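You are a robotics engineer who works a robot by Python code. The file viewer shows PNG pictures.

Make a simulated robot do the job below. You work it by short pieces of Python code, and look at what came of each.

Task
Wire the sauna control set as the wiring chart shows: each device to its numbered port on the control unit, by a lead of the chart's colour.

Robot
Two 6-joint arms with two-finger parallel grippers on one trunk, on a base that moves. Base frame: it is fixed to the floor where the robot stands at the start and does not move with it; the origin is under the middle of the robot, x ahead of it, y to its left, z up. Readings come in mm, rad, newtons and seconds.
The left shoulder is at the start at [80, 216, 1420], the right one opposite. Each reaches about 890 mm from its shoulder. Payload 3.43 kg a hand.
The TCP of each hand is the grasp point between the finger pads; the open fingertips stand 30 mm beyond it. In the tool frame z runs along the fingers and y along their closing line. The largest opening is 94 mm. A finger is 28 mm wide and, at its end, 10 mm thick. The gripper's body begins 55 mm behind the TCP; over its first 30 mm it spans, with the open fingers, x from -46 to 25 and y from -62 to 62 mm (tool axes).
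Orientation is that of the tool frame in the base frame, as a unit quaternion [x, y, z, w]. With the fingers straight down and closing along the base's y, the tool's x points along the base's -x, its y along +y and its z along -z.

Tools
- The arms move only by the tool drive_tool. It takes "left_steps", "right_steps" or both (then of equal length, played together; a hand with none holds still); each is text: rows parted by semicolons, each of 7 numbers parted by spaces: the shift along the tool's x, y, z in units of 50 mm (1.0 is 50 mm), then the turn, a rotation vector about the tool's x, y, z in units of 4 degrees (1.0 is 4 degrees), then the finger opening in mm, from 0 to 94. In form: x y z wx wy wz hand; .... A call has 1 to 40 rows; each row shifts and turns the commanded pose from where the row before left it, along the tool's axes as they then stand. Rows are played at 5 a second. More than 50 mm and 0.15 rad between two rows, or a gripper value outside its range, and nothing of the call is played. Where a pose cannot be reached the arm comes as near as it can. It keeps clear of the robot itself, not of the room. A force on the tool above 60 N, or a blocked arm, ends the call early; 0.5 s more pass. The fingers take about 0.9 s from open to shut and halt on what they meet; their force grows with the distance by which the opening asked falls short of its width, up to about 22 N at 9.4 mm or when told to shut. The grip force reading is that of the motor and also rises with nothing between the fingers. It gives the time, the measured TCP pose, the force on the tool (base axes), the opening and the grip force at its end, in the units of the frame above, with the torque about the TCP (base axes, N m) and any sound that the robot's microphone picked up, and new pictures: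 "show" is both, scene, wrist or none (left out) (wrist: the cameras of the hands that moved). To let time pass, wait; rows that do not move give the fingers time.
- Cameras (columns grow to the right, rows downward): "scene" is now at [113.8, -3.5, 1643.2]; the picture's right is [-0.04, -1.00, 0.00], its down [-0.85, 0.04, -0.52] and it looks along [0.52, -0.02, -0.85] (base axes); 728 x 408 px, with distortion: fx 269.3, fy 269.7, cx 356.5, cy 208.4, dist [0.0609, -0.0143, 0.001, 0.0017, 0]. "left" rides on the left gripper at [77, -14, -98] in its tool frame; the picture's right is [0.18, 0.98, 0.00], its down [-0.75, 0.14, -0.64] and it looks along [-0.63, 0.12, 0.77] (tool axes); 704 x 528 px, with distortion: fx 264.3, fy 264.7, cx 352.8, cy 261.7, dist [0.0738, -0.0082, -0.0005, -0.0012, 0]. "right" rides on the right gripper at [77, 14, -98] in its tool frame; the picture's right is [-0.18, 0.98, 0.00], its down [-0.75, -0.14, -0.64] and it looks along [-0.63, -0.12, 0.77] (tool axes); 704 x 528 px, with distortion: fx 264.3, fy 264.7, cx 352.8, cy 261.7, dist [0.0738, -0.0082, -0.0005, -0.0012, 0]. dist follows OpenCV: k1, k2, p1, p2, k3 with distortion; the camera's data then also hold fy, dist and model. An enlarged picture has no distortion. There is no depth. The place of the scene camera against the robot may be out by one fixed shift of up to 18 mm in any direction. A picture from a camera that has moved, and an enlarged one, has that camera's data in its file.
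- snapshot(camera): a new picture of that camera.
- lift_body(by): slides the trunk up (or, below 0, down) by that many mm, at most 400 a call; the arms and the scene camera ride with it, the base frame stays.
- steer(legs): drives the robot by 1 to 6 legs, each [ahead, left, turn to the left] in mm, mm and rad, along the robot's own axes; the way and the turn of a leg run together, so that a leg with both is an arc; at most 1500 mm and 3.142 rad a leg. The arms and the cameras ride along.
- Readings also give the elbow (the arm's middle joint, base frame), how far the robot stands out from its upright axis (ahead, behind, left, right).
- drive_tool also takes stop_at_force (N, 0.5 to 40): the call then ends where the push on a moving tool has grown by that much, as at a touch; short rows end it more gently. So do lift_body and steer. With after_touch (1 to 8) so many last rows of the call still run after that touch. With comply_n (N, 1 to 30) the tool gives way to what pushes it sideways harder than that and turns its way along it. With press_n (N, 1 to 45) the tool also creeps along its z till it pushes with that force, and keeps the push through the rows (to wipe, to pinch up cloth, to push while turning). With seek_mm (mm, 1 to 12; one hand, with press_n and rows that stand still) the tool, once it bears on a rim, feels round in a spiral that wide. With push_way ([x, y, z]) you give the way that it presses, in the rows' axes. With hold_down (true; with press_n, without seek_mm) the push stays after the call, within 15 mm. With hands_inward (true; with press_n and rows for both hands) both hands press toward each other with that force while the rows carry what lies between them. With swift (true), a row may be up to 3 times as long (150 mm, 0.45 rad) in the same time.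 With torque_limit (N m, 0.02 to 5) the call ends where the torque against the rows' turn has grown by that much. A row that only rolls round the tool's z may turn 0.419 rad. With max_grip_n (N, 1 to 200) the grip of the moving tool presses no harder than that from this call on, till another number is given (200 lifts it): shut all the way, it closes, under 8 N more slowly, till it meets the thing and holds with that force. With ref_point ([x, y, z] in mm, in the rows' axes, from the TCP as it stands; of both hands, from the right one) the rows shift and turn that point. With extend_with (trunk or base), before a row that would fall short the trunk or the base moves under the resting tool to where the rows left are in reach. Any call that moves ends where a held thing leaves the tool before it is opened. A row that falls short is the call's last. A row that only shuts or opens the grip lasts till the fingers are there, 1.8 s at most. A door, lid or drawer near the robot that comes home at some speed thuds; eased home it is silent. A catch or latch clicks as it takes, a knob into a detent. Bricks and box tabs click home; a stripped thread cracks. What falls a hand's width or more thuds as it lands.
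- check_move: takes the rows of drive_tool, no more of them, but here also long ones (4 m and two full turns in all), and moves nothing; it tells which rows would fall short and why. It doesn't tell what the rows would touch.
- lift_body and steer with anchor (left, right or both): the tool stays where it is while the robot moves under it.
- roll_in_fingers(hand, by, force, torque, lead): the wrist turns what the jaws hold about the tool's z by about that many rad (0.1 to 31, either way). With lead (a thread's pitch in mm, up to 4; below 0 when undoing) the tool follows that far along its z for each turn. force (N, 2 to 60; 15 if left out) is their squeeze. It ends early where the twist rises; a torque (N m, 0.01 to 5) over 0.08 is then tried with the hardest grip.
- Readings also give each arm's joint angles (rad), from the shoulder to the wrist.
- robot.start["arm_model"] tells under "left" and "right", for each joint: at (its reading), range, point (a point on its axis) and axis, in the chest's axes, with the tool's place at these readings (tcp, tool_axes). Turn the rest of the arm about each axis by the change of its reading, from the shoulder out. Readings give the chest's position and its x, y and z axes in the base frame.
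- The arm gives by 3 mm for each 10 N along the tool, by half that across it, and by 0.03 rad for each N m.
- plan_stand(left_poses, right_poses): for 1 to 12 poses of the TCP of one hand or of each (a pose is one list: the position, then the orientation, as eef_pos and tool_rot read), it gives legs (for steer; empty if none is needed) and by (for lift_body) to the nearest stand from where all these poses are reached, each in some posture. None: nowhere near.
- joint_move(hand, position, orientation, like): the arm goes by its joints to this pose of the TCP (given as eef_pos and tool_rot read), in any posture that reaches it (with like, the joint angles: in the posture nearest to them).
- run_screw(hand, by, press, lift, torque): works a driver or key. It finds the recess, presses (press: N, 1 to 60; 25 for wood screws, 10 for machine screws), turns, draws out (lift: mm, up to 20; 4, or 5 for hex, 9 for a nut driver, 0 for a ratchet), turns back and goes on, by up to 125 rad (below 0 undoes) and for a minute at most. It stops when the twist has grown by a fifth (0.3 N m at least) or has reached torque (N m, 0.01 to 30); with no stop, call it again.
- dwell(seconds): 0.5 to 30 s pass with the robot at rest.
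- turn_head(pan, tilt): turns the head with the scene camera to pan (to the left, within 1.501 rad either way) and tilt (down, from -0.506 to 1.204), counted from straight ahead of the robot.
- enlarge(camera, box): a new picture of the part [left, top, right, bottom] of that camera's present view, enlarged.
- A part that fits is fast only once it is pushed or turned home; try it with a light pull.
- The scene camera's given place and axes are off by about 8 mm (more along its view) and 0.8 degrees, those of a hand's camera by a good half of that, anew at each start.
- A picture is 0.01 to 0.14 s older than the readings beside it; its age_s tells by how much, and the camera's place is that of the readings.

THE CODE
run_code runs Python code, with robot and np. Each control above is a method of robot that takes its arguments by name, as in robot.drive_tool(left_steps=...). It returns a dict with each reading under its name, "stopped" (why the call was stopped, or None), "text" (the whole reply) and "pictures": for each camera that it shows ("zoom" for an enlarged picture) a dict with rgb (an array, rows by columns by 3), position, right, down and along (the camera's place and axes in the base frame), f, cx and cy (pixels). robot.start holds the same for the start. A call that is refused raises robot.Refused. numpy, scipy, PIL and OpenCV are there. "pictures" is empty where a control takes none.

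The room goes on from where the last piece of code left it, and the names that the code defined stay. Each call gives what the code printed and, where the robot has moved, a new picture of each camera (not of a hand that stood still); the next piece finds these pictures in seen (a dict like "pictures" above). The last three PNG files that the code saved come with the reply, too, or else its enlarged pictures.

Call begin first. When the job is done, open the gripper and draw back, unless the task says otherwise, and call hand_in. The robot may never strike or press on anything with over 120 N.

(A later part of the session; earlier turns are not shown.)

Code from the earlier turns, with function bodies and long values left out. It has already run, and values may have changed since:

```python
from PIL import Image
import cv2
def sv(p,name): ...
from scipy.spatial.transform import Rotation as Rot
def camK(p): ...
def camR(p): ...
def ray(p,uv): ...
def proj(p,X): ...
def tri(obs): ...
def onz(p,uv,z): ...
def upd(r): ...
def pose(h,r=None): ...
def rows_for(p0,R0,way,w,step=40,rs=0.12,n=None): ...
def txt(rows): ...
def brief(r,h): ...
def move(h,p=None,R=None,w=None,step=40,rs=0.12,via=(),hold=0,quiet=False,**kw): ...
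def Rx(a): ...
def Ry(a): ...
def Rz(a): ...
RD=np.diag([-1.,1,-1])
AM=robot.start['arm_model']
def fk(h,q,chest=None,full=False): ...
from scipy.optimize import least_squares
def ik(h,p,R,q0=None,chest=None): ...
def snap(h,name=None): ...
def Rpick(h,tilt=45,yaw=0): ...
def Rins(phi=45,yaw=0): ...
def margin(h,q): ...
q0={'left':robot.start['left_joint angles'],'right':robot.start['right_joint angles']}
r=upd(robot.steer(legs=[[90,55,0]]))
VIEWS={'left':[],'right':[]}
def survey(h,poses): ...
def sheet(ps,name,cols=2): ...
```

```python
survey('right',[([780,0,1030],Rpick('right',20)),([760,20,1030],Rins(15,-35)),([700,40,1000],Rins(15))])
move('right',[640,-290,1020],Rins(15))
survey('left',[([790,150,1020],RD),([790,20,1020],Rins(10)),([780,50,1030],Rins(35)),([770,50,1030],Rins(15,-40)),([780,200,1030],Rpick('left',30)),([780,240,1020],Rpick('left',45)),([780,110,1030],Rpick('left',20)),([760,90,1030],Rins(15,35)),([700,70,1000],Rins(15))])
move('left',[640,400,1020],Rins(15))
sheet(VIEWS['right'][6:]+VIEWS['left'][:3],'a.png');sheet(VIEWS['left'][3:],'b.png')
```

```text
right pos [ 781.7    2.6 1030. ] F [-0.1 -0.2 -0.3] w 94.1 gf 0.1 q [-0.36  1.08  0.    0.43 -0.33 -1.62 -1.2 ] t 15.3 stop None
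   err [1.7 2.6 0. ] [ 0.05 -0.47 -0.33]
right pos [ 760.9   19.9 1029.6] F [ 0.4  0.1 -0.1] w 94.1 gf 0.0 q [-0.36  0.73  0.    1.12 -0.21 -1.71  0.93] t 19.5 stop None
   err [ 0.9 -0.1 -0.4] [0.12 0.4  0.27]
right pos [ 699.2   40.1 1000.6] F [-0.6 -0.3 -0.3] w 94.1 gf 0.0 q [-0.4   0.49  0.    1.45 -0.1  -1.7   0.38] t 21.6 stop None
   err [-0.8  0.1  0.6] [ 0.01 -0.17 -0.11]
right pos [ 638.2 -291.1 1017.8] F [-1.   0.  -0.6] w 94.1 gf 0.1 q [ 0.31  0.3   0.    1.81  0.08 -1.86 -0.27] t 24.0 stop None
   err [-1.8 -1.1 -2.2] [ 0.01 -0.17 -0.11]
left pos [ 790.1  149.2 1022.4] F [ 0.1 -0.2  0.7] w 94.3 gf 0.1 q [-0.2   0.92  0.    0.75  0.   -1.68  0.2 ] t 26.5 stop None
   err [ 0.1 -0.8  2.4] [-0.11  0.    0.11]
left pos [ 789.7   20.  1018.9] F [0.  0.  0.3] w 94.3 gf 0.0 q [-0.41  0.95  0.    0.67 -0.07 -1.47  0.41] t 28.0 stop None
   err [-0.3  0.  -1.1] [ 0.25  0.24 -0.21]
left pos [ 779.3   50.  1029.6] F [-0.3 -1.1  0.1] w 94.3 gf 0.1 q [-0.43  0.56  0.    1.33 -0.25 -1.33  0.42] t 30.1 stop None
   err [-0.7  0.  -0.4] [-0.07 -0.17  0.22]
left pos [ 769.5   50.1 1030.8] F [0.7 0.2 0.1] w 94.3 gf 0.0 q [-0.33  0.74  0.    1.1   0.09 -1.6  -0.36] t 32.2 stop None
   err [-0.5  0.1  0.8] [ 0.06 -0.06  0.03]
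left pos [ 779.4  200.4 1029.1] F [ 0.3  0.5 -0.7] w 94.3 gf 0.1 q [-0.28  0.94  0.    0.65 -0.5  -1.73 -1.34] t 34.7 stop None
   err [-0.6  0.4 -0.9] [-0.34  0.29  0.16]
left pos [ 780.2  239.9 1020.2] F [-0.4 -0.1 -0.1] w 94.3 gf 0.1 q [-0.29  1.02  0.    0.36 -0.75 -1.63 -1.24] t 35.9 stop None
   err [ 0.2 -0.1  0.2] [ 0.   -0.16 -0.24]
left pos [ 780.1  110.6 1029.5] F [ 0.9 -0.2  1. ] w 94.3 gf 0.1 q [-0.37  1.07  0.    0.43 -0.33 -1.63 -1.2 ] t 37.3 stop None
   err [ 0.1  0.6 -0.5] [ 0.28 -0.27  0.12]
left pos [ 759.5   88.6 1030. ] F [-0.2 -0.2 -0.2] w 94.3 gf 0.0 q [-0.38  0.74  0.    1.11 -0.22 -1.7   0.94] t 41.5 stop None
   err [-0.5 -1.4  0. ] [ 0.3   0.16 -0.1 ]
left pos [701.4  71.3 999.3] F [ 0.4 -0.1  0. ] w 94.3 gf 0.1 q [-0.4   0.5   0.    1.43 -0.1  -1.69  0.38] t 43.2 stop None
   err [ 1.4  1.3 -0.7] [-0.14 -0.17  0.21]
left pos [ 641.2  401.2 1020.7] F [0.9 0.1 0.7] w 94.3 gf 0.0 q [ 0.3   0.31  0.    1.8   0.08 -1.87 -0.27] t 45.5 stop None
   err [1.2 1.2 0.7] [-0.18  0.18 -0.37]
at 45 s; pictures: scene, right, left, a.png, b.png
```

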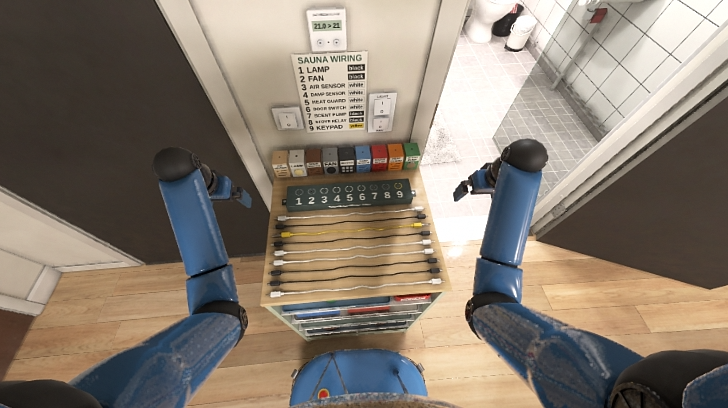

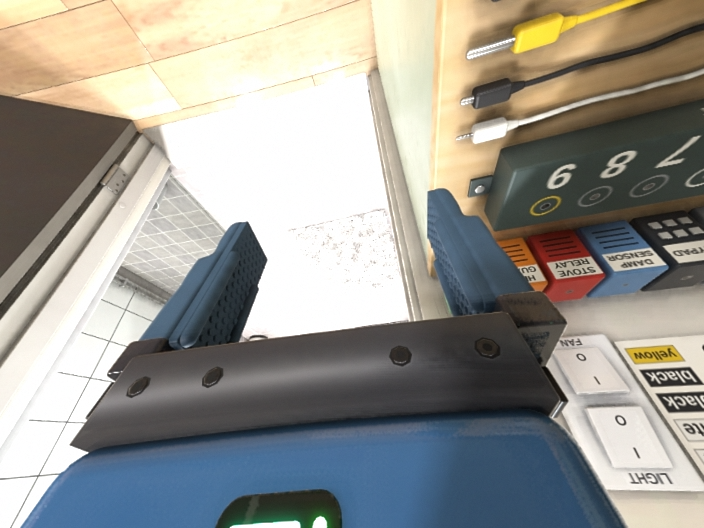

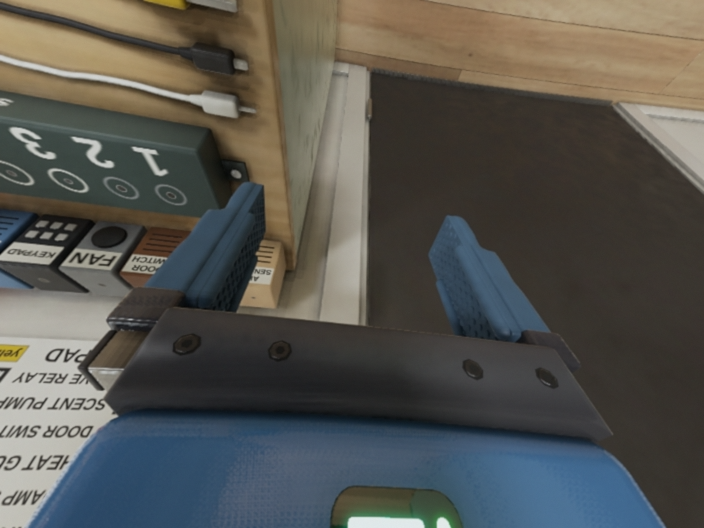

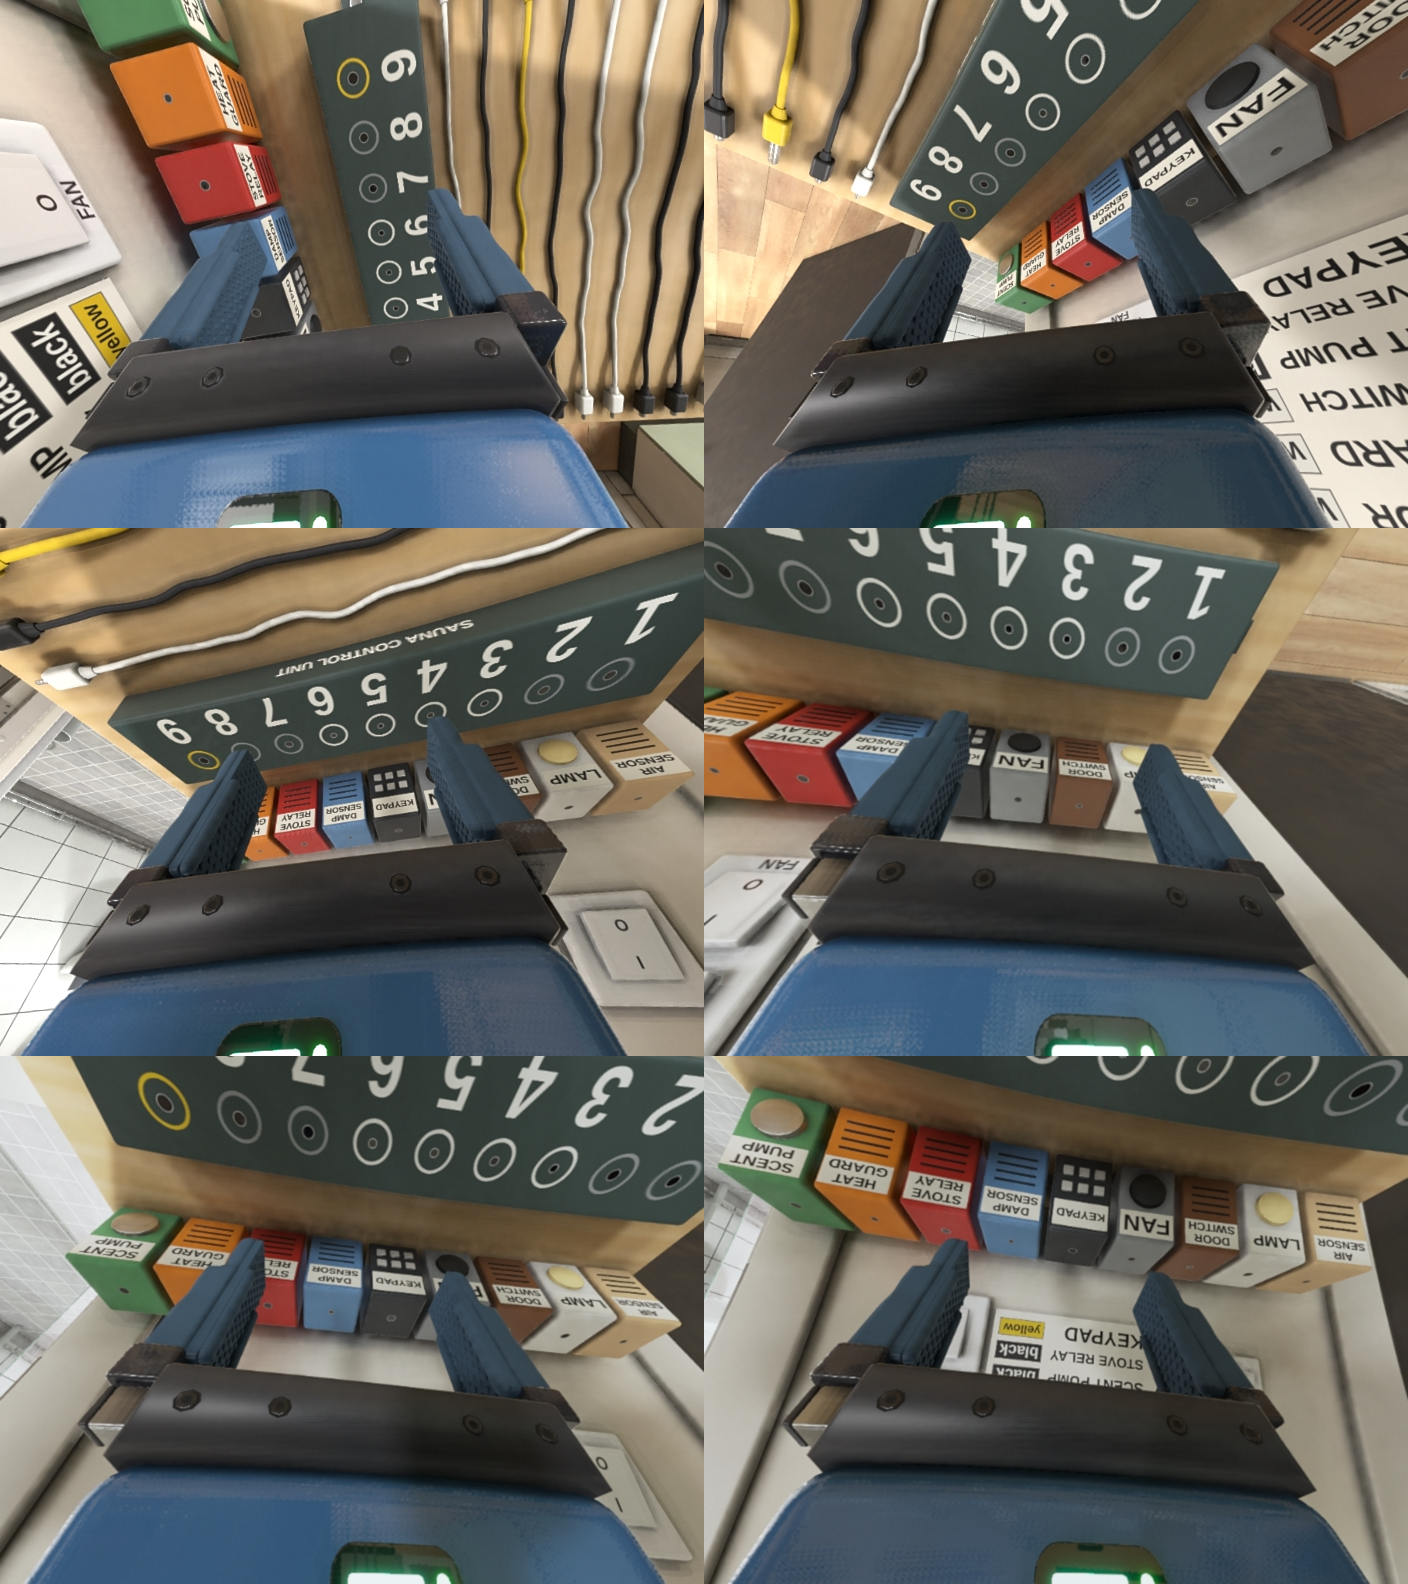

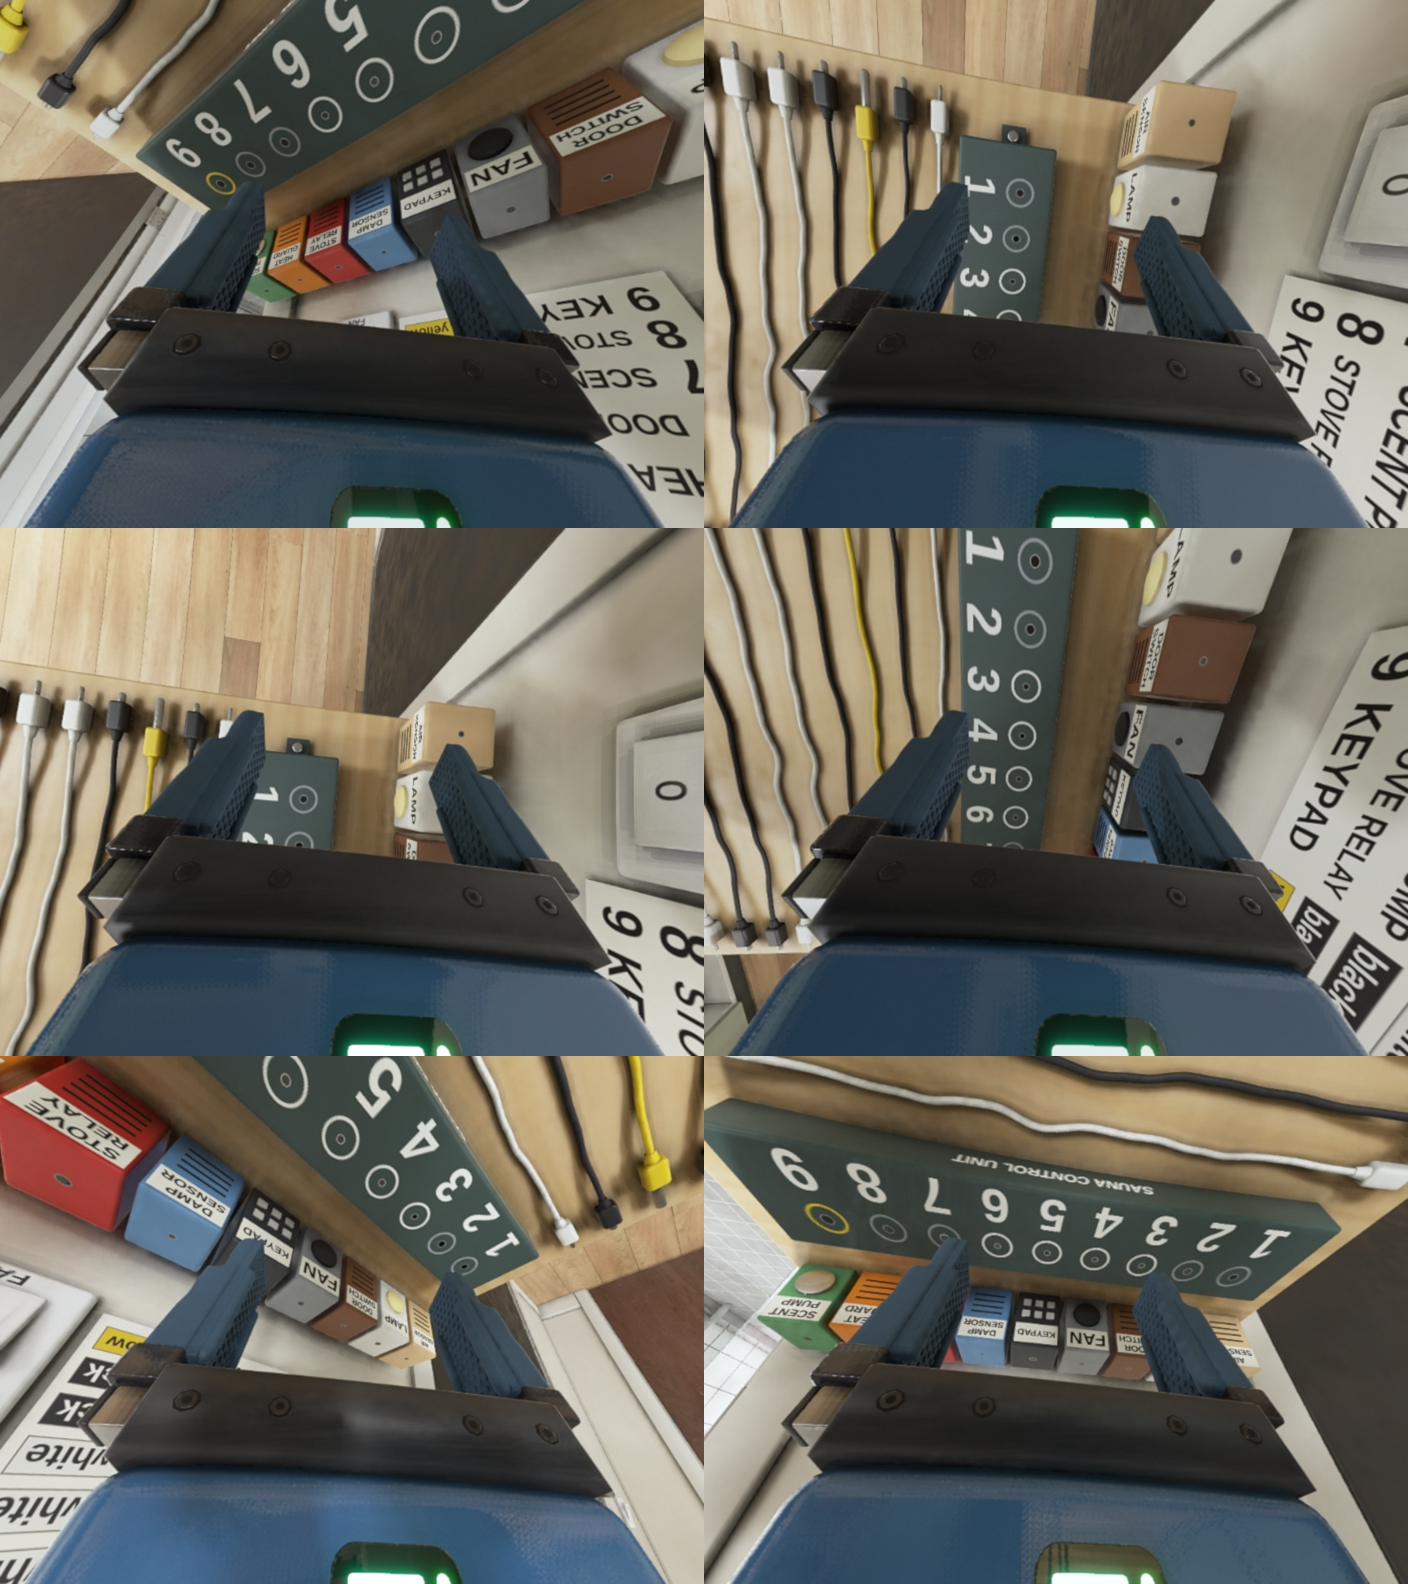

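```python
offs=[(0,0),(704,0),(0,528),(704,528),(0,1056),(704,1056)]
raw=[
"p9 257 146 p8 309 134 p7 363 121 p6 421 105 p5 485 88 p4 555 67 p3 635 44 d8 302 295 d7 357 286 d6 419 275 d4 562 253 d3 647 239",
"p9 774 146 p8 827 134 p7 881 122 p6 937 108 p5 995 95 p4 1056 78 p3 1122 59 p2 1195 37 d9 824 297 d6 987 270 d5 1044 260 d4 1106 249 d2 1245 225 d1 1329 210",
"p9 37 597 p8 103 582 p7 171 565 p6 242 545 d9 133 758 d8 193 750 d7 250 741 d6 307 731 d5 365 720 d3 499 692 d2 577 674",
"p7 922 558 p6 994 601 p5 1051 633 p4 1099 659 p3 1139 680 p2 1175 697 p1 1206 713 d8 735 709 d7 848 738 d5 998 776 d4 1050 789 d3 1094 801",
"p9 374 1279 p8 381 1323 p7 389 1363 d9 203 1233",
"p9 1083 1357 d9 916 1307",
"p9 353 78 p8 364 137 p7 373 188 p6 381 232 p5 388 272 p4 395 308 d8 167 98 d7 205 185 d5 257 313",
"p5 1085 60 p6 1043 113 p7 1010 152 p8 984 184 p9 962 209 d4 1275 151 d5 1191 201",
"p9 203 761 p7 289 743 p6 333 735 p5 380 725 p3 485 703 p2 544 689 p1 611 674 d1 646 797 d2 569 807 d5 397 827 d6 348 834 d7 300 840",
"p8 724 569 p7 805 587 p6 879 603 p5 946 617 p4 1008 629 p3 1067 638 p2 1122 647 p1 1176 654 d7 803 778 d4 1018 799 d3 1080 805",
"p9 164 1102 p8 239 1118 p7 308 1131 p6 373 1143 p5 434 1152 p4 494 1161 p3 554 1168 p2 613 1175 p1 673 1180 d9 115 1291 d7 268 1307 d6 331 1313 d5 391 1318 d2 565 1335 d1 624 1341",
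"p4 1203 1066 p3 1282 1078 p2 1360 1090 d9 795 1205 d8 875 1218 d7 945 1231 d6 1010 1241 d5 1073 1250 d4 1131 1259 d3 1188 1267 d2 1246 1273 d1 1304 1280",
"p4 436 37 p5 374 81 p6 324 115 p7 284 142 p8 250 164 p9 220 183 d3 606 176 d4 510 209 d6 382 252 d7 337 267 d8 300 280",
"p1 1019 192 p2 1016 238 p3 1012 281 d1 1191 122 d2 1175 201",
"p1 303 799 d1 461 734",
"p1 1034 561 p2 1030 629 p3 1026 686 p4 1022 735 p5 1018 778 p6 1015 817 d2 1236 556 d3 1203 661 d4 1178 741",
"p6 286 1079 p5 340 1139 p4 382 1182 p3 415 1216 p2 442 1243 p1 465 1266 d7 63 1180 d6 173 1236 d4 301 1303",
"p9 827 1218 p8 888 1228 p6 997 1245 p5 1047 1252 p4 1095 1259 p3 1141 1265 p2 1187 1271 p1 1233 1276 d9 797 1335 d6 980 1355 d5 1032 1359"]
ALL=VIEWS['right']+VIEWS['left']
from scipy.ndimage import map_coordinates, gaussian_filter
from scipy.optimize import minimize
def refine(img,uv,rad=7):
    g=gaussian_filter(img.astype(float),(0.6,0.6,0))
    yy,xx=np.mgrid[-rad:rad+1,-rad:rad+1];m=(xx**2+yy**2<=rad*rad);xx=xx[m];yy=yy[m]
    def c(u):
        s=0
        for k in range(3):
            a=map_coordinates(g[...,k],[u[1]+yy,u[0]+xx],order=1,mode='nearest');b=a[::-1]
            s+=np.abs(a-b).sum()
        return s
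    best=min(((c((uv[0]+i,uv[1]+j)),uv[0]+i,uv[1]+j) for i in np.arange(-1.5,1.6,.25) for j in np.arange(-1.5,1.6,.25)))
    return np.array(best[1:])
OBS=[]
for i,s in enumerate(raw):
    t=s.split();o=offs[i%6]
    for k in range(0,len(t),3):
        uv=np.array([float(t[k+1])-o[0],float(t[k+2])-o[1]]);OBS.append((i,t[k],refine(ALL[i]['rgb'],uv,7 if t[k][0]=='p' else 6),uv))
print(np.mean([o[2]-o[3] for o in OBS],0),np.std([o[2]-o[3] for o in OBS],0))
for p in ALL: print(p['hand'],p['Rt'].T@(p['position']-p['tcp']),p['Rt'].T@p['along'],p['Rt'].T@p['right'])
names=['p%d'%i for i in range(1,10)]+['d%d'%i for i in range(1,10)]
X0=np.array([tri([(ALL[i],uv) for i,n,uv,_ in OBS if n==nm])[0] for nm in names]);print(X0)
```

```text
[-0.14  0.07] [0.68 0.62]
right [ 75.87  14.75 -98.6 ] [-0.63 -0.12  0.77] [-0.18  0.98 -0.  ]
right [ 76.01  14.87 -97.56] [-0.63 -0.12  0.77] [-0.19  0.98  0.  ]
right [ 77.91  16.3  -96.85] [-0.63 -0.12  0.77] [-0.18  0.98 -0.  ]
right [ 77.    16.39 -96.45] [-0.63 -0.12  0.77] [-0.18  0.98 -0.  ]
right [ 75.53  14.87 -98.18] [-0.63 -0.12  0.77] [-0.18  0.98 -0.  ]
right [ 73.55  15.22 -98.38] [-0.63 -0.12  0.77] [-0.18  0.98  0.  ]
right [ 77.14  13.81 -96.81] [-0.63 -0.12  0.77] [-0.18  0.98  0.  ]
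right [ 78.85  14.86 -98.7 ] [-0.63 -0.12  0.77] [-0.18  0.98  0.  ]
right [ 76.36  14.72 -96.76] [-0.63 -0.12  0.77] [-0.19  0.98  0.  ]
left [ 77.53 -14.14 -98.17] [-0.63  0.12  0.77] [ 0.19  0.98 -0.  ]
left [ 75.62 -14.07 -98.7 ] [-0.63  0.12  0.76] [0.18 0.98 0.  ]
left [ 77.43 -14.59 -98.2 ] [-0.63  0.12  0.77] [ 0.18  0.98 -0.  ]
left [ 76.89 -15.55 -97.35] [-0.63  0.12  0.76] [ 0.18  0.98 -0.  ]
left [ 75.85 -13.47 -97.12] [-0.63  0.12  0.77] [ 0.18  0.98 -0.  ]
left [ 76.99 -13.98 -98.71] [-0.63  0.12  0.77] [ 0.18  0.98 -0.  ]
left [ 75.42 -15.28 -97.26] [-0.63  0.12  0.77] [ 0.18  0.98 -0.  ]
left [ 76.4  -14.48 -97.35] [-0.63  0.12  0.77] [0.18 0.98 0.  ]
left [ 76.16 -15.22 -97.6 ] [-0.63  0.12  0.77] [ 0.19  0.98 -0.  ]
[[ 751.55  233.15  895.88]
 [ 753.06  190.38  896.2 ]
 [ 755.25  148.22  895.56]
 [ 757.77  107.45  894.55]
 [ 759.01   63.75  896.24]
 [ 760.48   21.28  896.93]
 [ 762.34  -20.66  899.23]
 [ 763.88  -61.5   899.17]
 [ 765.55 -102.51  900.56]
 [ 877.85  303.89  933.43]
 [ 879.09  242.57  935.53]
 [ 886.08  188.3   931.11]
 [ 886.44  127.92  932.62]
 [ 884.72   67.73  937.03]
 [ 886.6    10.3   937.24]
 [ 894.76  -49.55  933.52]
 [ 893.25 -106.11  937.62]
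 [ 889.78 -160.76  942.39]]
at 45 s; pictures: none, as the robot has not moved
```

```python
NOM={}
for h in ('left','right'):
    s=1 if h=='right' else -1
    NOM[h]=(np.mean([p['Rt'].T@(p['position']-p['tcp']) for p in VIEWS[h]],0),Rot.from_matrix([p['Rt'].T@camR(p) for p in VIEWS[h]]).mean().as_matrix())
print(NOM)
def projraw(p,o,R,X):
    K,d=camK(p);Xc=(np.atleast_2d(X)-o)@R
    x=Xc[:,:2]/Xc[:,2:];r2=(x**2).sum(1,keepdims=True)
    xd=x*(1+d[0]*r2+d[1]*r2**2)+np.c_[2*d[2]*x[:,0]*x[:,1]+d[3]*(r2[:,0]+2*x[:,0]**2),d[2]*(r2[:,0]+2*x[:,1]**2)+2*d[3]*x[:,0]*x[:,1]]
    return xd*[K[0,0],K[1,1]]+K[:2,2]
byv=[([names.index(n) for i,n,uv,_ in OBS if i==j],np.array([uv for i,n,uv,_ in OBS if i==j])) for j in range(18)]
def ba(mode,sp=None):
    def f(x):
        X=x[:54].reshape(18,3);res=[]
        for j,p in enumerate(ALL):
            c=x[54:60] if p['hand']=='right' else x[60:66]
            if mode=='cam': o,R=p['position'],camR(p)
            else: o,R=p['tcp']+p['Rt']@NOM[p['hand']][0],p['Rt']@NOM[p['hand']][1]
            o=o+R@c[:3];R=R@Rot.from_rotvec(c[3:]/100).as_matrix()
            if sp:
                e=x[66+6*j:72+6*j];o=o+e[:3];R=Rot.from_rotvec(e[3:]/100).as_matrix()@R
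            res.append(((projraw(p,o,R,X[byv[j][0]])-byv[j][1])/0.4).ravel())
        res.append(x[54:66]/np.array([4,4,4,1,1,1]*2))
        if sp: res.append(x[66:]/np.array(([sp[0]]*3+[sp[1]]*3)*18))
        return np.concatenate(res)
    s=least_squares(f,np.r_[X0.ravel(),np.zeros(12+(108 if sp else 0))],loss='soft_l1')
    n=2*len(OBS);print(mode,sp,'rms px',np.sqrt(np.mean((s.fun[:n]*.4)**2)),'max',np.abs(s.fun[:n]*.4).max(),s.x[54:66])
    return s
s1=ba('cam');s2=ba('tcp');s3=ba('cam',(0.5,0.1))
print(np.c_[s1.x[:54].reshape(18,3),s3.x[:54].reshape(18,3)]);print(s3.x[66:].reshape(18,6))
```

```text
{'left': (array([ 76.48, -14.53, -97.83]), array([[ 0.18, -0.75, -0.63],
       [ 0.98,  0.14,  0.12],
       [-0.  , -0.64,  0.77]])), 'right': (array([ 76.47,  15.09, -97.59]), array([[-0.18, -0.75, -0.63],
       [ 0.98, -0.14, -0.12],
       [-0.  , -0.64,  0.77]]))}
cam None rms px 1.5866720811237713 max 14.711116247366135 [ 6.59 -3.34  0.66  0.16  0.52 -0.36 -0.47 -2.2   3.   -0.38  0.21  0.59]
tcp None rms px 1.6038274831975405 max 15.231312863424876 [ 4.68 -2.43 -0.5   0.08  0.95  0.53 -1.92 -0.7   1.14 -0.47  0.32  1.32]
cam (0.5, 0.1) rms px 1.4033590671861265 max 14.458596447269656 [ 5.98 -3.18  0.72  0.14  0.69  0.08 -1.13 -1.97  2.56 -0.5   0.33  0.94]
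[[ 751.18  234.45  894.97  751.31  234.22  895.94]
 [ 752.8   192.5   894.83  752.99  192.49  895.85]
 [ 754.45  150.57  895.08  754.72  150.62  895.81]
 [ 756.1   108.52  895.39  756.34  108.69  896.01]
 [ 757.89   66.72  895.53  758.05   66.94  895.9 ]
 [ 759.67   24.94  895.69  759.74   25.13  895.93]
 [ 761.35  -17.01  895.78  761.39  -16.62  896.  ]
 [ 763.27  -58.85  895.91  763.15  -58.5   895.87]
 [ 764.78 -100.33  896.49  764.65  -99.98  896.13]
 [ 877.34  305.42  932.42  875.97  303.35  934.76]
 [ 878.1   245.55  934.    878.1   245.27  934.93]
 [ 879.83  187.7   934.44  880.37  187.59  934.93]
 [ 882.42  130.18  934.11  882.54  129.78  934.98]
 [ 886.21   72.51  933.21  885.28   72.    934.47]
 [ 887.63   14.18  934.27  887.23   14.1   934.77]
 [ 890.06  -43.6   934.43  889.44  -43.5   934.96]
 [ 891.96 -101.07  934.75  891.03 -100.86  935.58]
 [ 894.38 -159.63  935.06  894.68 -160.03  934.58]]
[[-0.12  0.21 -0.57  0.03  0.05 -0.07]
 [-0.16  0.16 -0.07 -0.07  0.01  0.02]
 [-0.04 -0.75 -0.12 -0.15  0.05  0.19]
 [ 1.18 -0.59  0.92 -0.01 -0.05 -0.05]
 [ 0.12 -0.02  0.43  0.   -0.03 -0.03]
 [-0.04 -0.1  -0.25 -0.01  0.01  0.  ]
 [-0.65 -0.02  0.06  0.01  0.04 -0.05]
 [ 1.02 -0.6  -0.29  0.01 -0.03 -0.03]
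 [-0.4   1.03  0.34  0.02 -0.06  0.05]
 [ 0.42  0.03 -0.23  0.03 -0.02 -0.05]
 [-0.19  0.12 -1.58  0.09  0.09 -0.01]
 [ 0.3   0.28  0.19  0.04 -0.04 -0.08]
 [ 0.14  0.72 -0.18  0.05 -0.01  0.02]
 [-0.8   0.25  0.34  0.02  0.03  0.04]
 [-0.09 -0.48 -0.35 -0.04  0.01  0.01]
 [ 0.1   0.13  0.69  0.01 -0.01  0.05]
 [ 0.17  0.05  0.02 -0.01 -0.02  0.02]
 [-0.28 -0.48  0.2  -0.07 -0.    0.03]]
at 45 s; pictures: none, as the robot has not moved
```

```python
res=(s3.fun[:2*len(OBS)]*.4).reshape(-1,2)
for o,r_ in zip(OBS,res):
    if np.abs(r_).max()>1.2: print(o,r_)
```

```text
(2, 'd9', array([131.75, 228.5 ]), array([133., 230.])) [14.46  3.29]
(2, 'd8', array([191.5, 223.5]), array([193., 222.])) [ 6.62 -0.54]
(3, 'd5', array([294.5, 247.5]), array([294., 248.])) [-3.43  0.21]
(8, 'd1', array([647.5, 267.5]), array([646., 269.])) [-9.55  2.48]
(8, 'd5', array([395.5, 297.5]), array([397., 299.])) [2.67 4.14]
(8, 'd7', array([298.5, 310.5]), array([300., 312.])) [5.37 5.05]
(10, 'd9', array([113.5, 236.5]), array([115., 235.])) [ 8.69 -2.06]
(11, 'd9', array([ 92.  , 149.25]), array([ 91., 149.])) [-1.44 -0.41]
(17, 'd9', array([ 91.75, 277.5 ]), array([ 93., 279.])) [9.78 4.71]
at 45 s; pictures: none, as the robot has not moved
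```

```python
OBS=[o for o,r_ in zip(OBS,res) if np.abs(r_).max()<2]
byv=[([names.index(n) for i,n,uv,_ in OBS if i==j],np.array([uv for i,n,uv,_ in OBS if i==j])) for j in range(18)]
s1=ba('cam');s2=ba('tcp');s3=ba('cam',(0.7,0.1));s4=ba('tcp',(0.7,0.1))
print(np.c_[s3.x[:54].reshape(18,3),s4.x[:54].reshape(18,3)])
ims=[]
for j in (2,8,10,17):
    p=ALL[j];x=s3.x;c=x[54:60] if p['hand']=='right' else x[60:66];e=x[66+6*j:72+6*j]
    o,R=p['position'],camR(p);o=o+R@c[:3]+e[:3];R=Rot.from_rotvec(e[3:]/100).as_matrix()@R@Rot.from_rotvec(c[3:]/100).as_matrix()
    im=p['rgb'].copy()
    for uv in projraw(p,o,R,x[:54].reshape(18,3)): cv2.circle(im,tuple(np.round(uv*16).astype(int)),8*16,(255,0,255),1,cv2.LINE_AA,4)
    ims.append(im)
sheet(ims,'a.png')
```

```text
cam None rms px 0.7740326222953269 max 2.844537968946156 [ 6.42 -2.69  0.81  0.42  0.56 -0.35 -0.44 -2.28  2.82 -0.46  0.17  0.6 ]
tcp None rms px 0.672900218469644 max 2.2762398388627787 [ 4.69 -1.76 -0.39  0.34  0.93  0.51 -1.79 -0.72  1.06 -0.53  0.26  1.31]
cam (0.7, 0.1) rms px 0.16775681206095977 max 1.4283878780152577 [ 6.07 -2.47  0.67  0.35  0.65  0.06 -0.84 -1.86  2.35 -0.52  0.21  0.92]
tcp (0.7, 0.1) rms px 0.1704814999116493 max 1.3812889987154335 [ 5.71 -1.47 -0.58  0.42  0.67 -0.   -1.33 -0.65  1.14 -0.43  0.26  0.81]
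[[ 751.32  234.22  896.15  750.94  233.69  897.75]
 [ 753.01  192.49  896.09  752.66  191.89  897.69]
 [ 754.7   150.62  896.11  754.41  150.02  897.65]
 [ 756.32  108.71  896.29  756.08  108.15  897.8 ]
 [ 758.02   66.93  896.14  757.81   66.32  897.74]
 [ 759.7    25.11  896.17  759.52   24.47  897.79]
 [ 761.34  -16.68  896.23  761.18  -17.33  897.89]
 [ 763.08  -58.64  896.06  762.94  -59.32  897.72]
 [ 764.57 -100.21  896.27  764.48 -100.94  897.92]
 [ 875.91  302.97  935.14  875.55  302.68  936.5 ]
 [ 878.15  245.2   935.12  877.98  244.98  936.49]
 [ 880.43  187.53  935.09  880.33  187.2   936.42]
 [ 882.59  129.74  935.15  882.46  129.26  936.65]
 [ 885.23   71.96  934.89  885.13   71.44  936.42]
 [ 887.27   14.04  935.    887.2    13.52  936.53]
 [ 889.41  -43.53  935.32  889.45  -44.1   936.84]
 [ 891.63 -101.18  935.31  891.79 -101.88  936.88]
 [ 894.66 -159.29  934.84  894.71 -159.92  936.67]]
at 45 s; pictures: a.png
```

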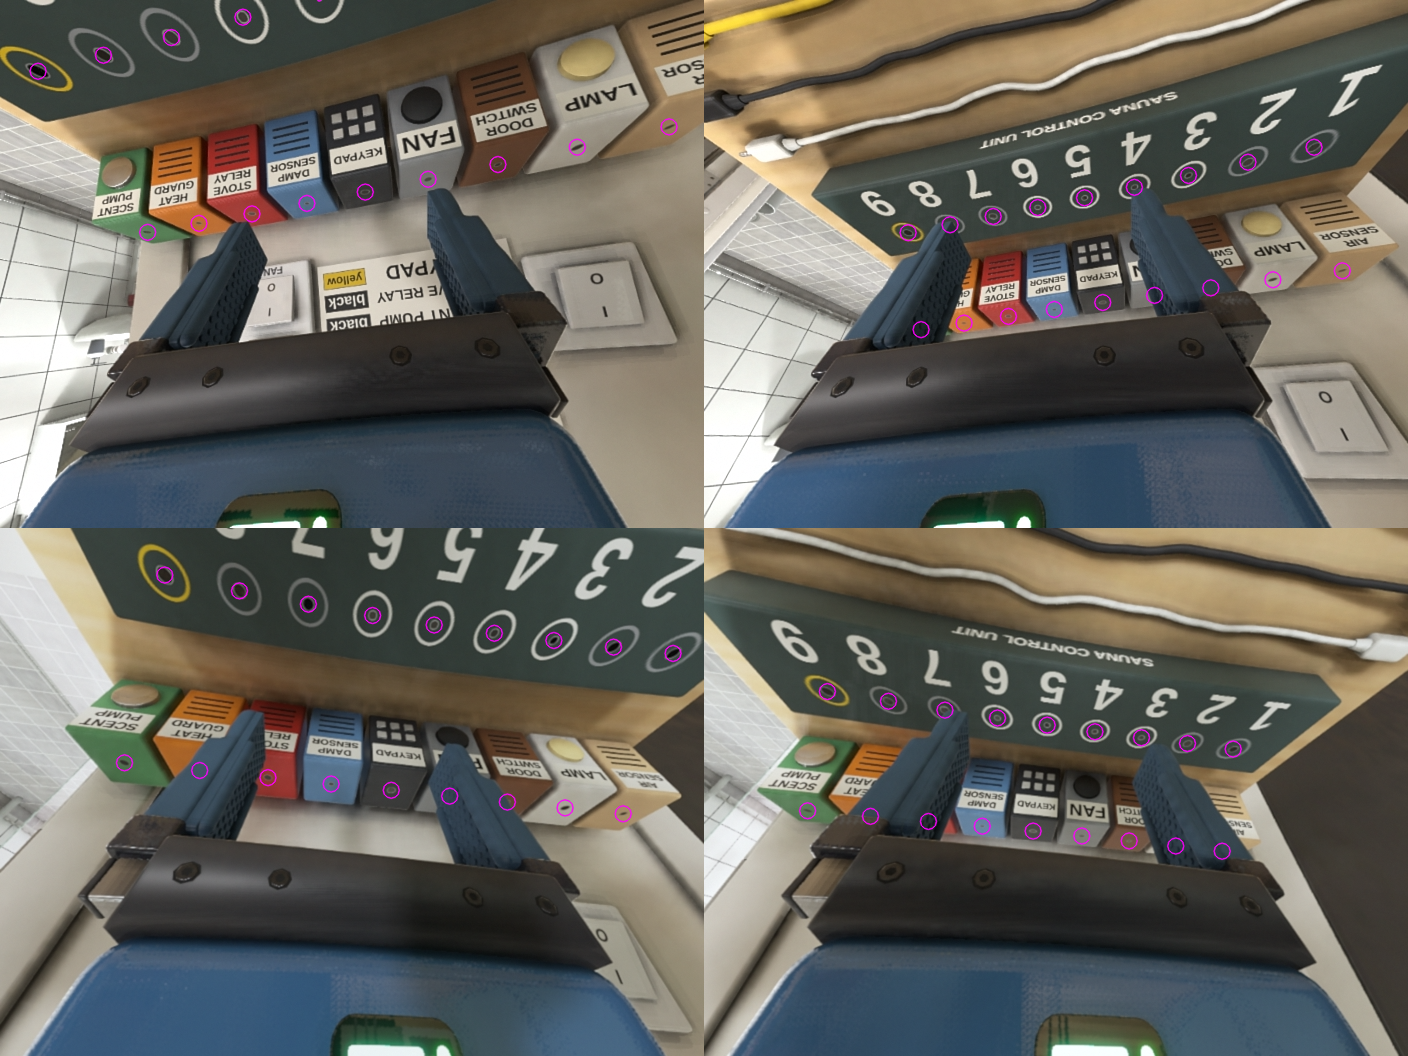

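```python
def campose_fit(j,x):
    p=ALL[j];c=x[54:60] if p['hand']=='right' else x[60:66];e=x[66+6*j:72+6*j]
    o,R=p['position'],camR(p);o=o+R@c[:3]+e[:3];R=Rot.from_rotvec(e[3:]/100).as_matrix()@R@Rot.from_rotvec(c[3:]/100).as_matrix();return o,R
res=(s3.fun[:2*len(OBS)]*.4).reshape(-1,2)
OBS=[o for o,r_ in zip(OBS,res) if np.abs(r_).max()<0.8]
for j,n in [(2,'d9'),(2,'d8'),(2,'d1'),(2,'d4'),(8,'d1'),(8,'d5'),(8,'d7'),(10,'d9'),(17,'d9')]:
    uv=projraw(ALL[j],*campose_fit(j,s3.x),s3.x[:54].reshape(18,3)[names.index(n)])[0];u2=refine(ALL[j]['rgb'],uv,5)
    if np.abs(u2-uv).max()<1.3: OBS.append((j,n,u2,uv))
byv=[([names.index(n) for i,n,uv,_ in OBS if i==j],np.array([uv for i,n,uv,_ in OBS if i==j])) for j in range(18)]
def struct(y):
    u=np.array([np.sin(y[6]/100),-np.cos(y[6]/100),0]);k=np.arange(-4,5)[:,None]
    return np.r_[y[:3]+42*k*u,y[3:6]+58*k*u]
def f(x):
    X=struct(x[:7]);res=[];pri=[]
    for j,p in enumerate(ALL):
        h=p['hand'];c=x[7:13] if h=='right' else x[13:19];e=x[19+6*j:25+6*j]
        t=p['tcp']+e[:3];Rt=Rot.from_rotvec(e[3:]/100).as_matrix()@p['Rt']
        o=t+Rt@(NOM[h][0]+c[:3]);R=Rt@NOM[h][1]@Rot.from_rotvec(c[3:]/100).as_matrix()
        res.append(((projraw(p,o,R,X[byv[j][0]])-byv[j][1])/0.25).ravel())
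        pri.append(e/np.array([.7]*3+[.15]*3))
        pri.append((t+Rt@NOM[h][0]-p['position'])/.8);pri.append(Rot.from_matrix(Rt@NOM[h][1]@camR(p).T).as_rotvec()*100/.2)
    return np.concatenate(res+pri+[x[7:19]/np.array([4,4,4,1,1,1]*2)])
s5=least_squares(f,np.r_[758,67,897,885,72,936,4,np.zeros(12+108)],loss='soft_l1')
n=2*len(OBS);print(np.sqrt(np.mean((s5.fun[:n]*.25)**2)),s5.x[:19]);print(np.std(s5.x[19:].reshape(18,6),0), np.sqrt(np.diag(np.linalg.inv(s5.jac.T@s5.jac)))[:19])
SOCK=dict(zip(names,struct(s5.x[:7])));print(SOCK)
MNT={h:(NOM[h][0]+c[:3],NOM[h][1]@Rot.from_rotvec(c[3:]/100).as_matrix()) for h,c in (('right',s5.x[7:13]),('left',s5.x[13:19]))};print(MNT)
def setcam(p,t,Rt):
    h=p['hand'];p['position0']=p.get('position0',p['position']);p['T']=t;p['RT']=Rt
    R=Rt@MNT[h][1];p['position']=t+Rt@MNT[h][0];p['right'],p['down'],p['along']=R.T
for j,p in enumerate(ALL):
    e=s5.x[19+6*j:25+6*j];setcam(p,p['tcp']+e[:3],Rot.from_rotvec(e[3:]/100).as_matrix()@p['Rt'])
def crop(p,box,k=4,name=None,grid=10,marks=()):
    im=Image.fromarray(p['rgb']).crop(box).resize(((box[2]-box[0])*k,(box[3]-box[1])*k),Image.BICUBIC);im=np.array(im)
    if grid:
        for x in range((box[0]//grid+1)*grid,box[2],grid):
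            X=int((x-box[0]+.5)*k);cv2.line(im,(X,0),(X,6),(255,0,0),1)
            if x%(2*grid)==0: cv2.putText(im,str(x),(X-12,18),0,.4,(255,0,0),1)
        for y in range((box[1]//grid+1)*grid,box[3],grid):
            Y=int((y-box[1]+.5)*k);cv2.line(im,(0,Y),(6,Y),(255,0,0),1)
            if y%(2*grid)==0: cv2.putText(im,str(y),(8,Y+4),0,.4,(255,0,0),1)
    for m in marks: cv2.drawMarker(im,(int((m[0]-box[0]+.5)*k),int((m[1]-box[1]+.5)*k)),(255,0,255),0,8,1)
    if name: Image.fromarray(im).save(name)
    return im
def ortho(p,z,xr,yr,k=4,name=None,grid=10):
    # top view: rows = -x, cols = -y
    xs=np.arange(xr[1],xr[0],-1/k);ys=np.arange(yr[1],yr[0],-1/k);Yg,Xg=np.meshgrid(ys,xs)
    uv=projraw(p,np.array(p['position']),camR(p),np.c_[Xg.ravel(),Yg.ravel(),np.full(Xg.size,z)]).reshape(*Xg.shape,2).astype(np.float32)
    im=cv2.remap(p['rgb'],uv[...,0],uv[...,1],cv2.INTER_CUBIC)
    if grid:
        for x in range((int(xr[0])//grid+1)*grid,int(xr[1]),grid):
            Y=int((xr[1]-x)*k);cv2.line(im,(0,Y),(6,Y),(255,0,0),1)
            if x%(2*grid)==0: cv2.putText(im,str(x),(8,Y+4),0,.4,(255,0,0),1)
        for y in range((int(yr[0])//grid+1)*grid,int(yr[1]),grid):
            X=int((yr[1]-y)*k);cv2.line(im,(X,0),(X,6),(255,0,0),1)
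            if y%(2*grid)==0: cv2.putText(im,str(y),(X-12,18),0,.4,(255,0,0),1)
    if name: Image.fromarray(im).save(name)
    return im
sheet([ortho(ALL[j],870,(560,760),(-220,-120)) for j in (4,5,7)],'a.png',3)
sheet([ortho(ALL[j],870,(560,760),(240,340)) for j in (13,14,16)],'b.png',3)
```

```text
0.12821180552366068 [757.87  66.61 896.42 885.3   71.65 935.42   4.01   0.65   6.04   1.27   0.41   0.66   0.04  -0.03  -1.03   2.11  -0.48   0.21   0.88]
[0.43 0.6  0.59 0.08 0.09 0.07] [0.26 0.28 0.49 0.26 0.24 0.49 0.13 0.38 0.43 0.54 0.13 0.12 0.1  0.37 0.41 0.54 0.12 0.12 0.1 ]
{'p1': array([751.14, 234.48, 896.42]), 'p2': array([752.82, 192.51, 896.42]), 'p3': array([754.5 , 150.55, 896.42]), 'p4': array([756.19, 108.58, 896.42]), 'p5': array([757.87,  66.61, 896.42]), 'p6': array([759.56,  24.65, 896.42]), 'p7': array([761.24, -17.32, 896.42]), 'p8': array([762.93, -59.28, 896.42]), 'p9': array([ 764.61, -101.25,  896.42]), 'd1': array([875.99, 303.47, 935.42]), 'd2': array([878.32, 245.51, 935.42]), 'd3': array([880.64, 187.56, 935.42]), 'd4': array([882.97, 129.61, 935.42]), 'd5': array([885.3 ,  71.65, 935.42]), 'd6': array([887.62,  13.7 , 935.42]), 'd7': array([889.95, -44.25, 935.42]), 'd8': array([ 892.28, -102.21,  935.42]), 'd9': array([ 894.6 , -160.16,  935.42])}
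{'right': (array([ 77.12,  21.13, -96.31]), array([[-0.18, -0.76, -0.63],
       [ 0.98, -0.14, -0.11],
       [-0.01, -0.64,  0.77]])), 'left': (array([ 76.45, -15.56, -95.72]), array([[ 0.18, -0.75, -0.63],
       [ 0.98,  0.13,  0.12],
       [-0.01, -0.65,  0.76]]))}
at 45 s; pictures: a.png, b.png
```

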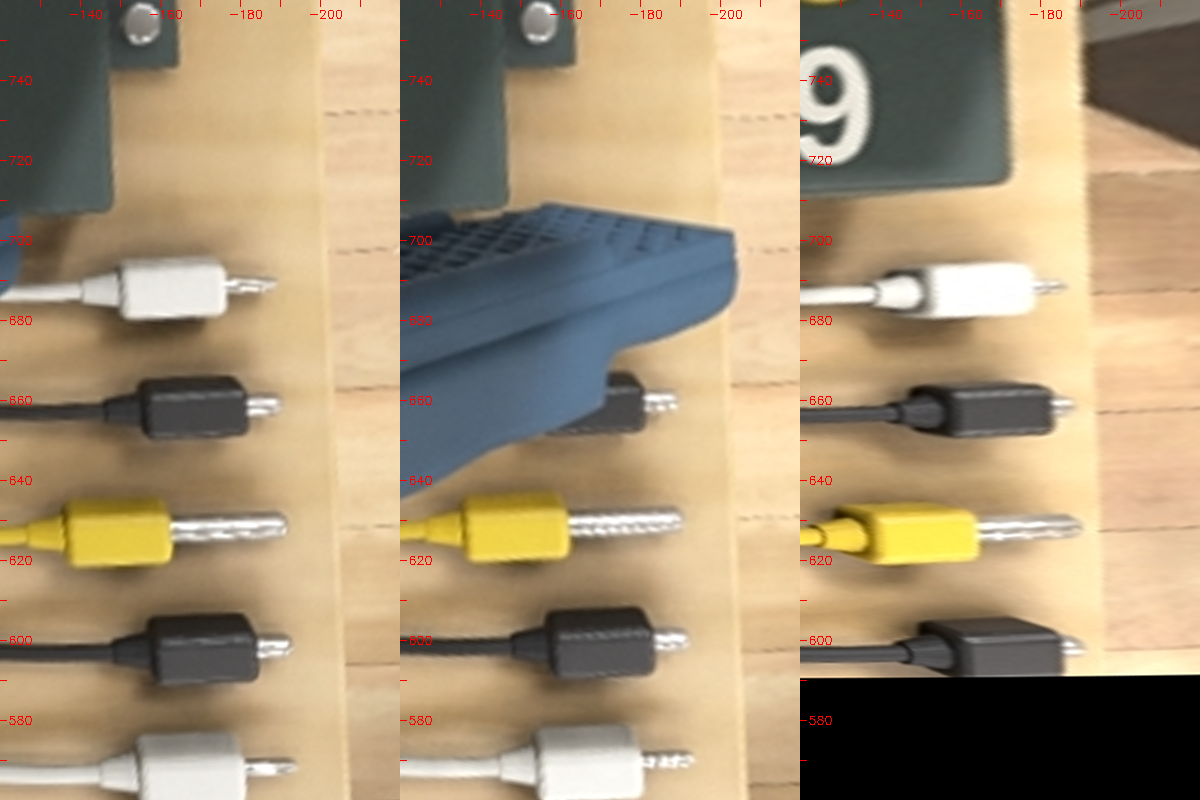

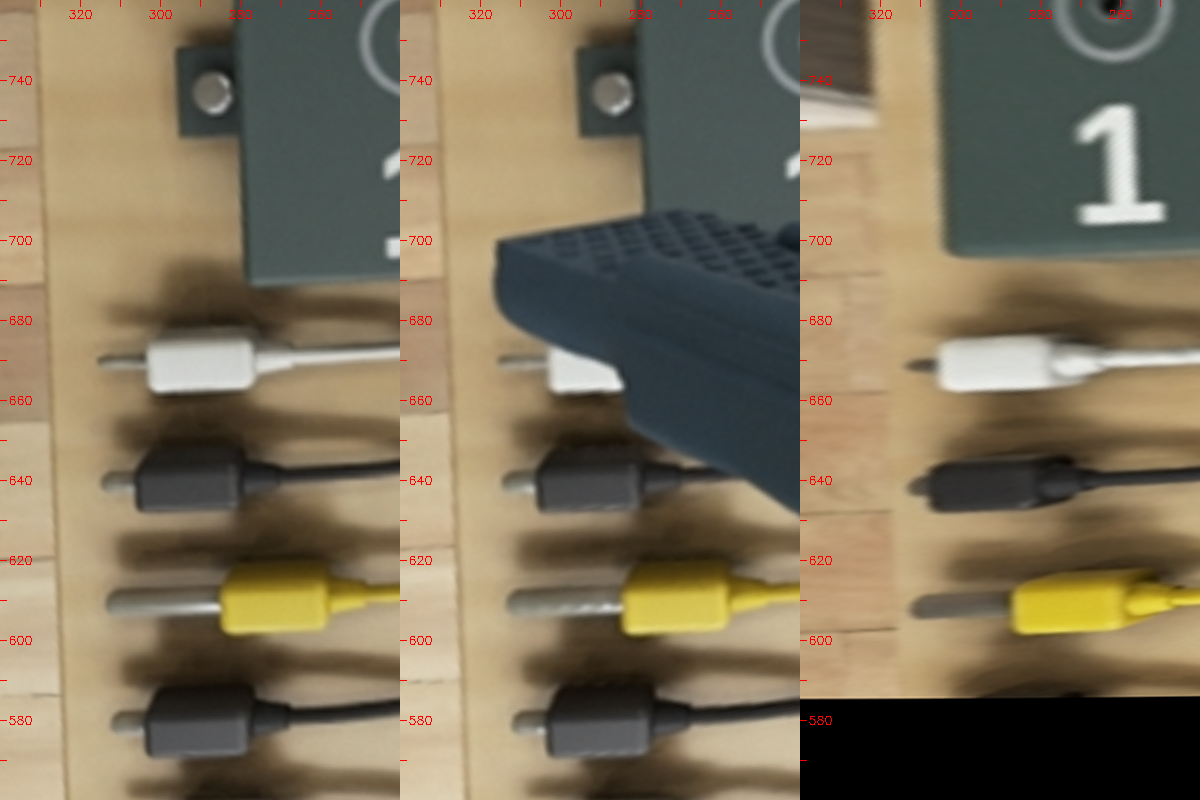

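```python
def Rzx(z,x):
    z=np.array(z,float);z/=np.linalg.norm(z);x=np.array(x,float);x-=z*(x@z);x/=np.linalg.norm(x);return np.array([x,np.cross(z,x),z]).T
Rs=Rzx([0,1,0],[-0.85,0,-0.52])
print(ik('right',np.array([520,40,1130.]),Rs))
r=move('right',[520,40,1130],Rs,w=14,via=[([600,-200,1100],Rins(15,30))],hold=2)
S=snap('scene');uv=proj(S,pose('right')[0])[0];print(uv)
r=robot.enlarge(camera='scene',box=[int(uv[0]-30),int(uv[1]-45),int(uv[0]+130),int(uv[1]+45)]);Z=r['pictures']['zoom']
im=Z['rgb'].copy();t,Rt=pose('right')
for x in range(-60,101,20):
    for z in range(-200,41,20):
        u=proj(Z,t+Rt@[x,0,z])[0];cv2.circle(im,tuple(np.round(u).astype(int)),1 if (x,z)!=(0,0) else 3,(255,0,0),-1)
Image.fromarray(cv2.resize(im,None,fx=2,fy=2,interpolation=cv2.INTER_CUBIC)).save('a.png')
```

```text
(array([ 0.02,  0.01,  0.  ,  1.91,  1.58, -1.59, -0.21]), np.float64(5.37122893387877e-12))
right pos [ 621.7 -246.7 1056.7] F [ 0.7 -0.4 -0.9] w 13.6 gf 0.0 q [ 0.25  0.29  0.    1.96  0.14 -2.01 -0.42] t 46.7 stop None
   err [ 101.7 -286.7  -73.3] [-83.1    2.61 -24.05]
[462.76 186.97]
at 47 s; pictures: scene, right, a.png
```

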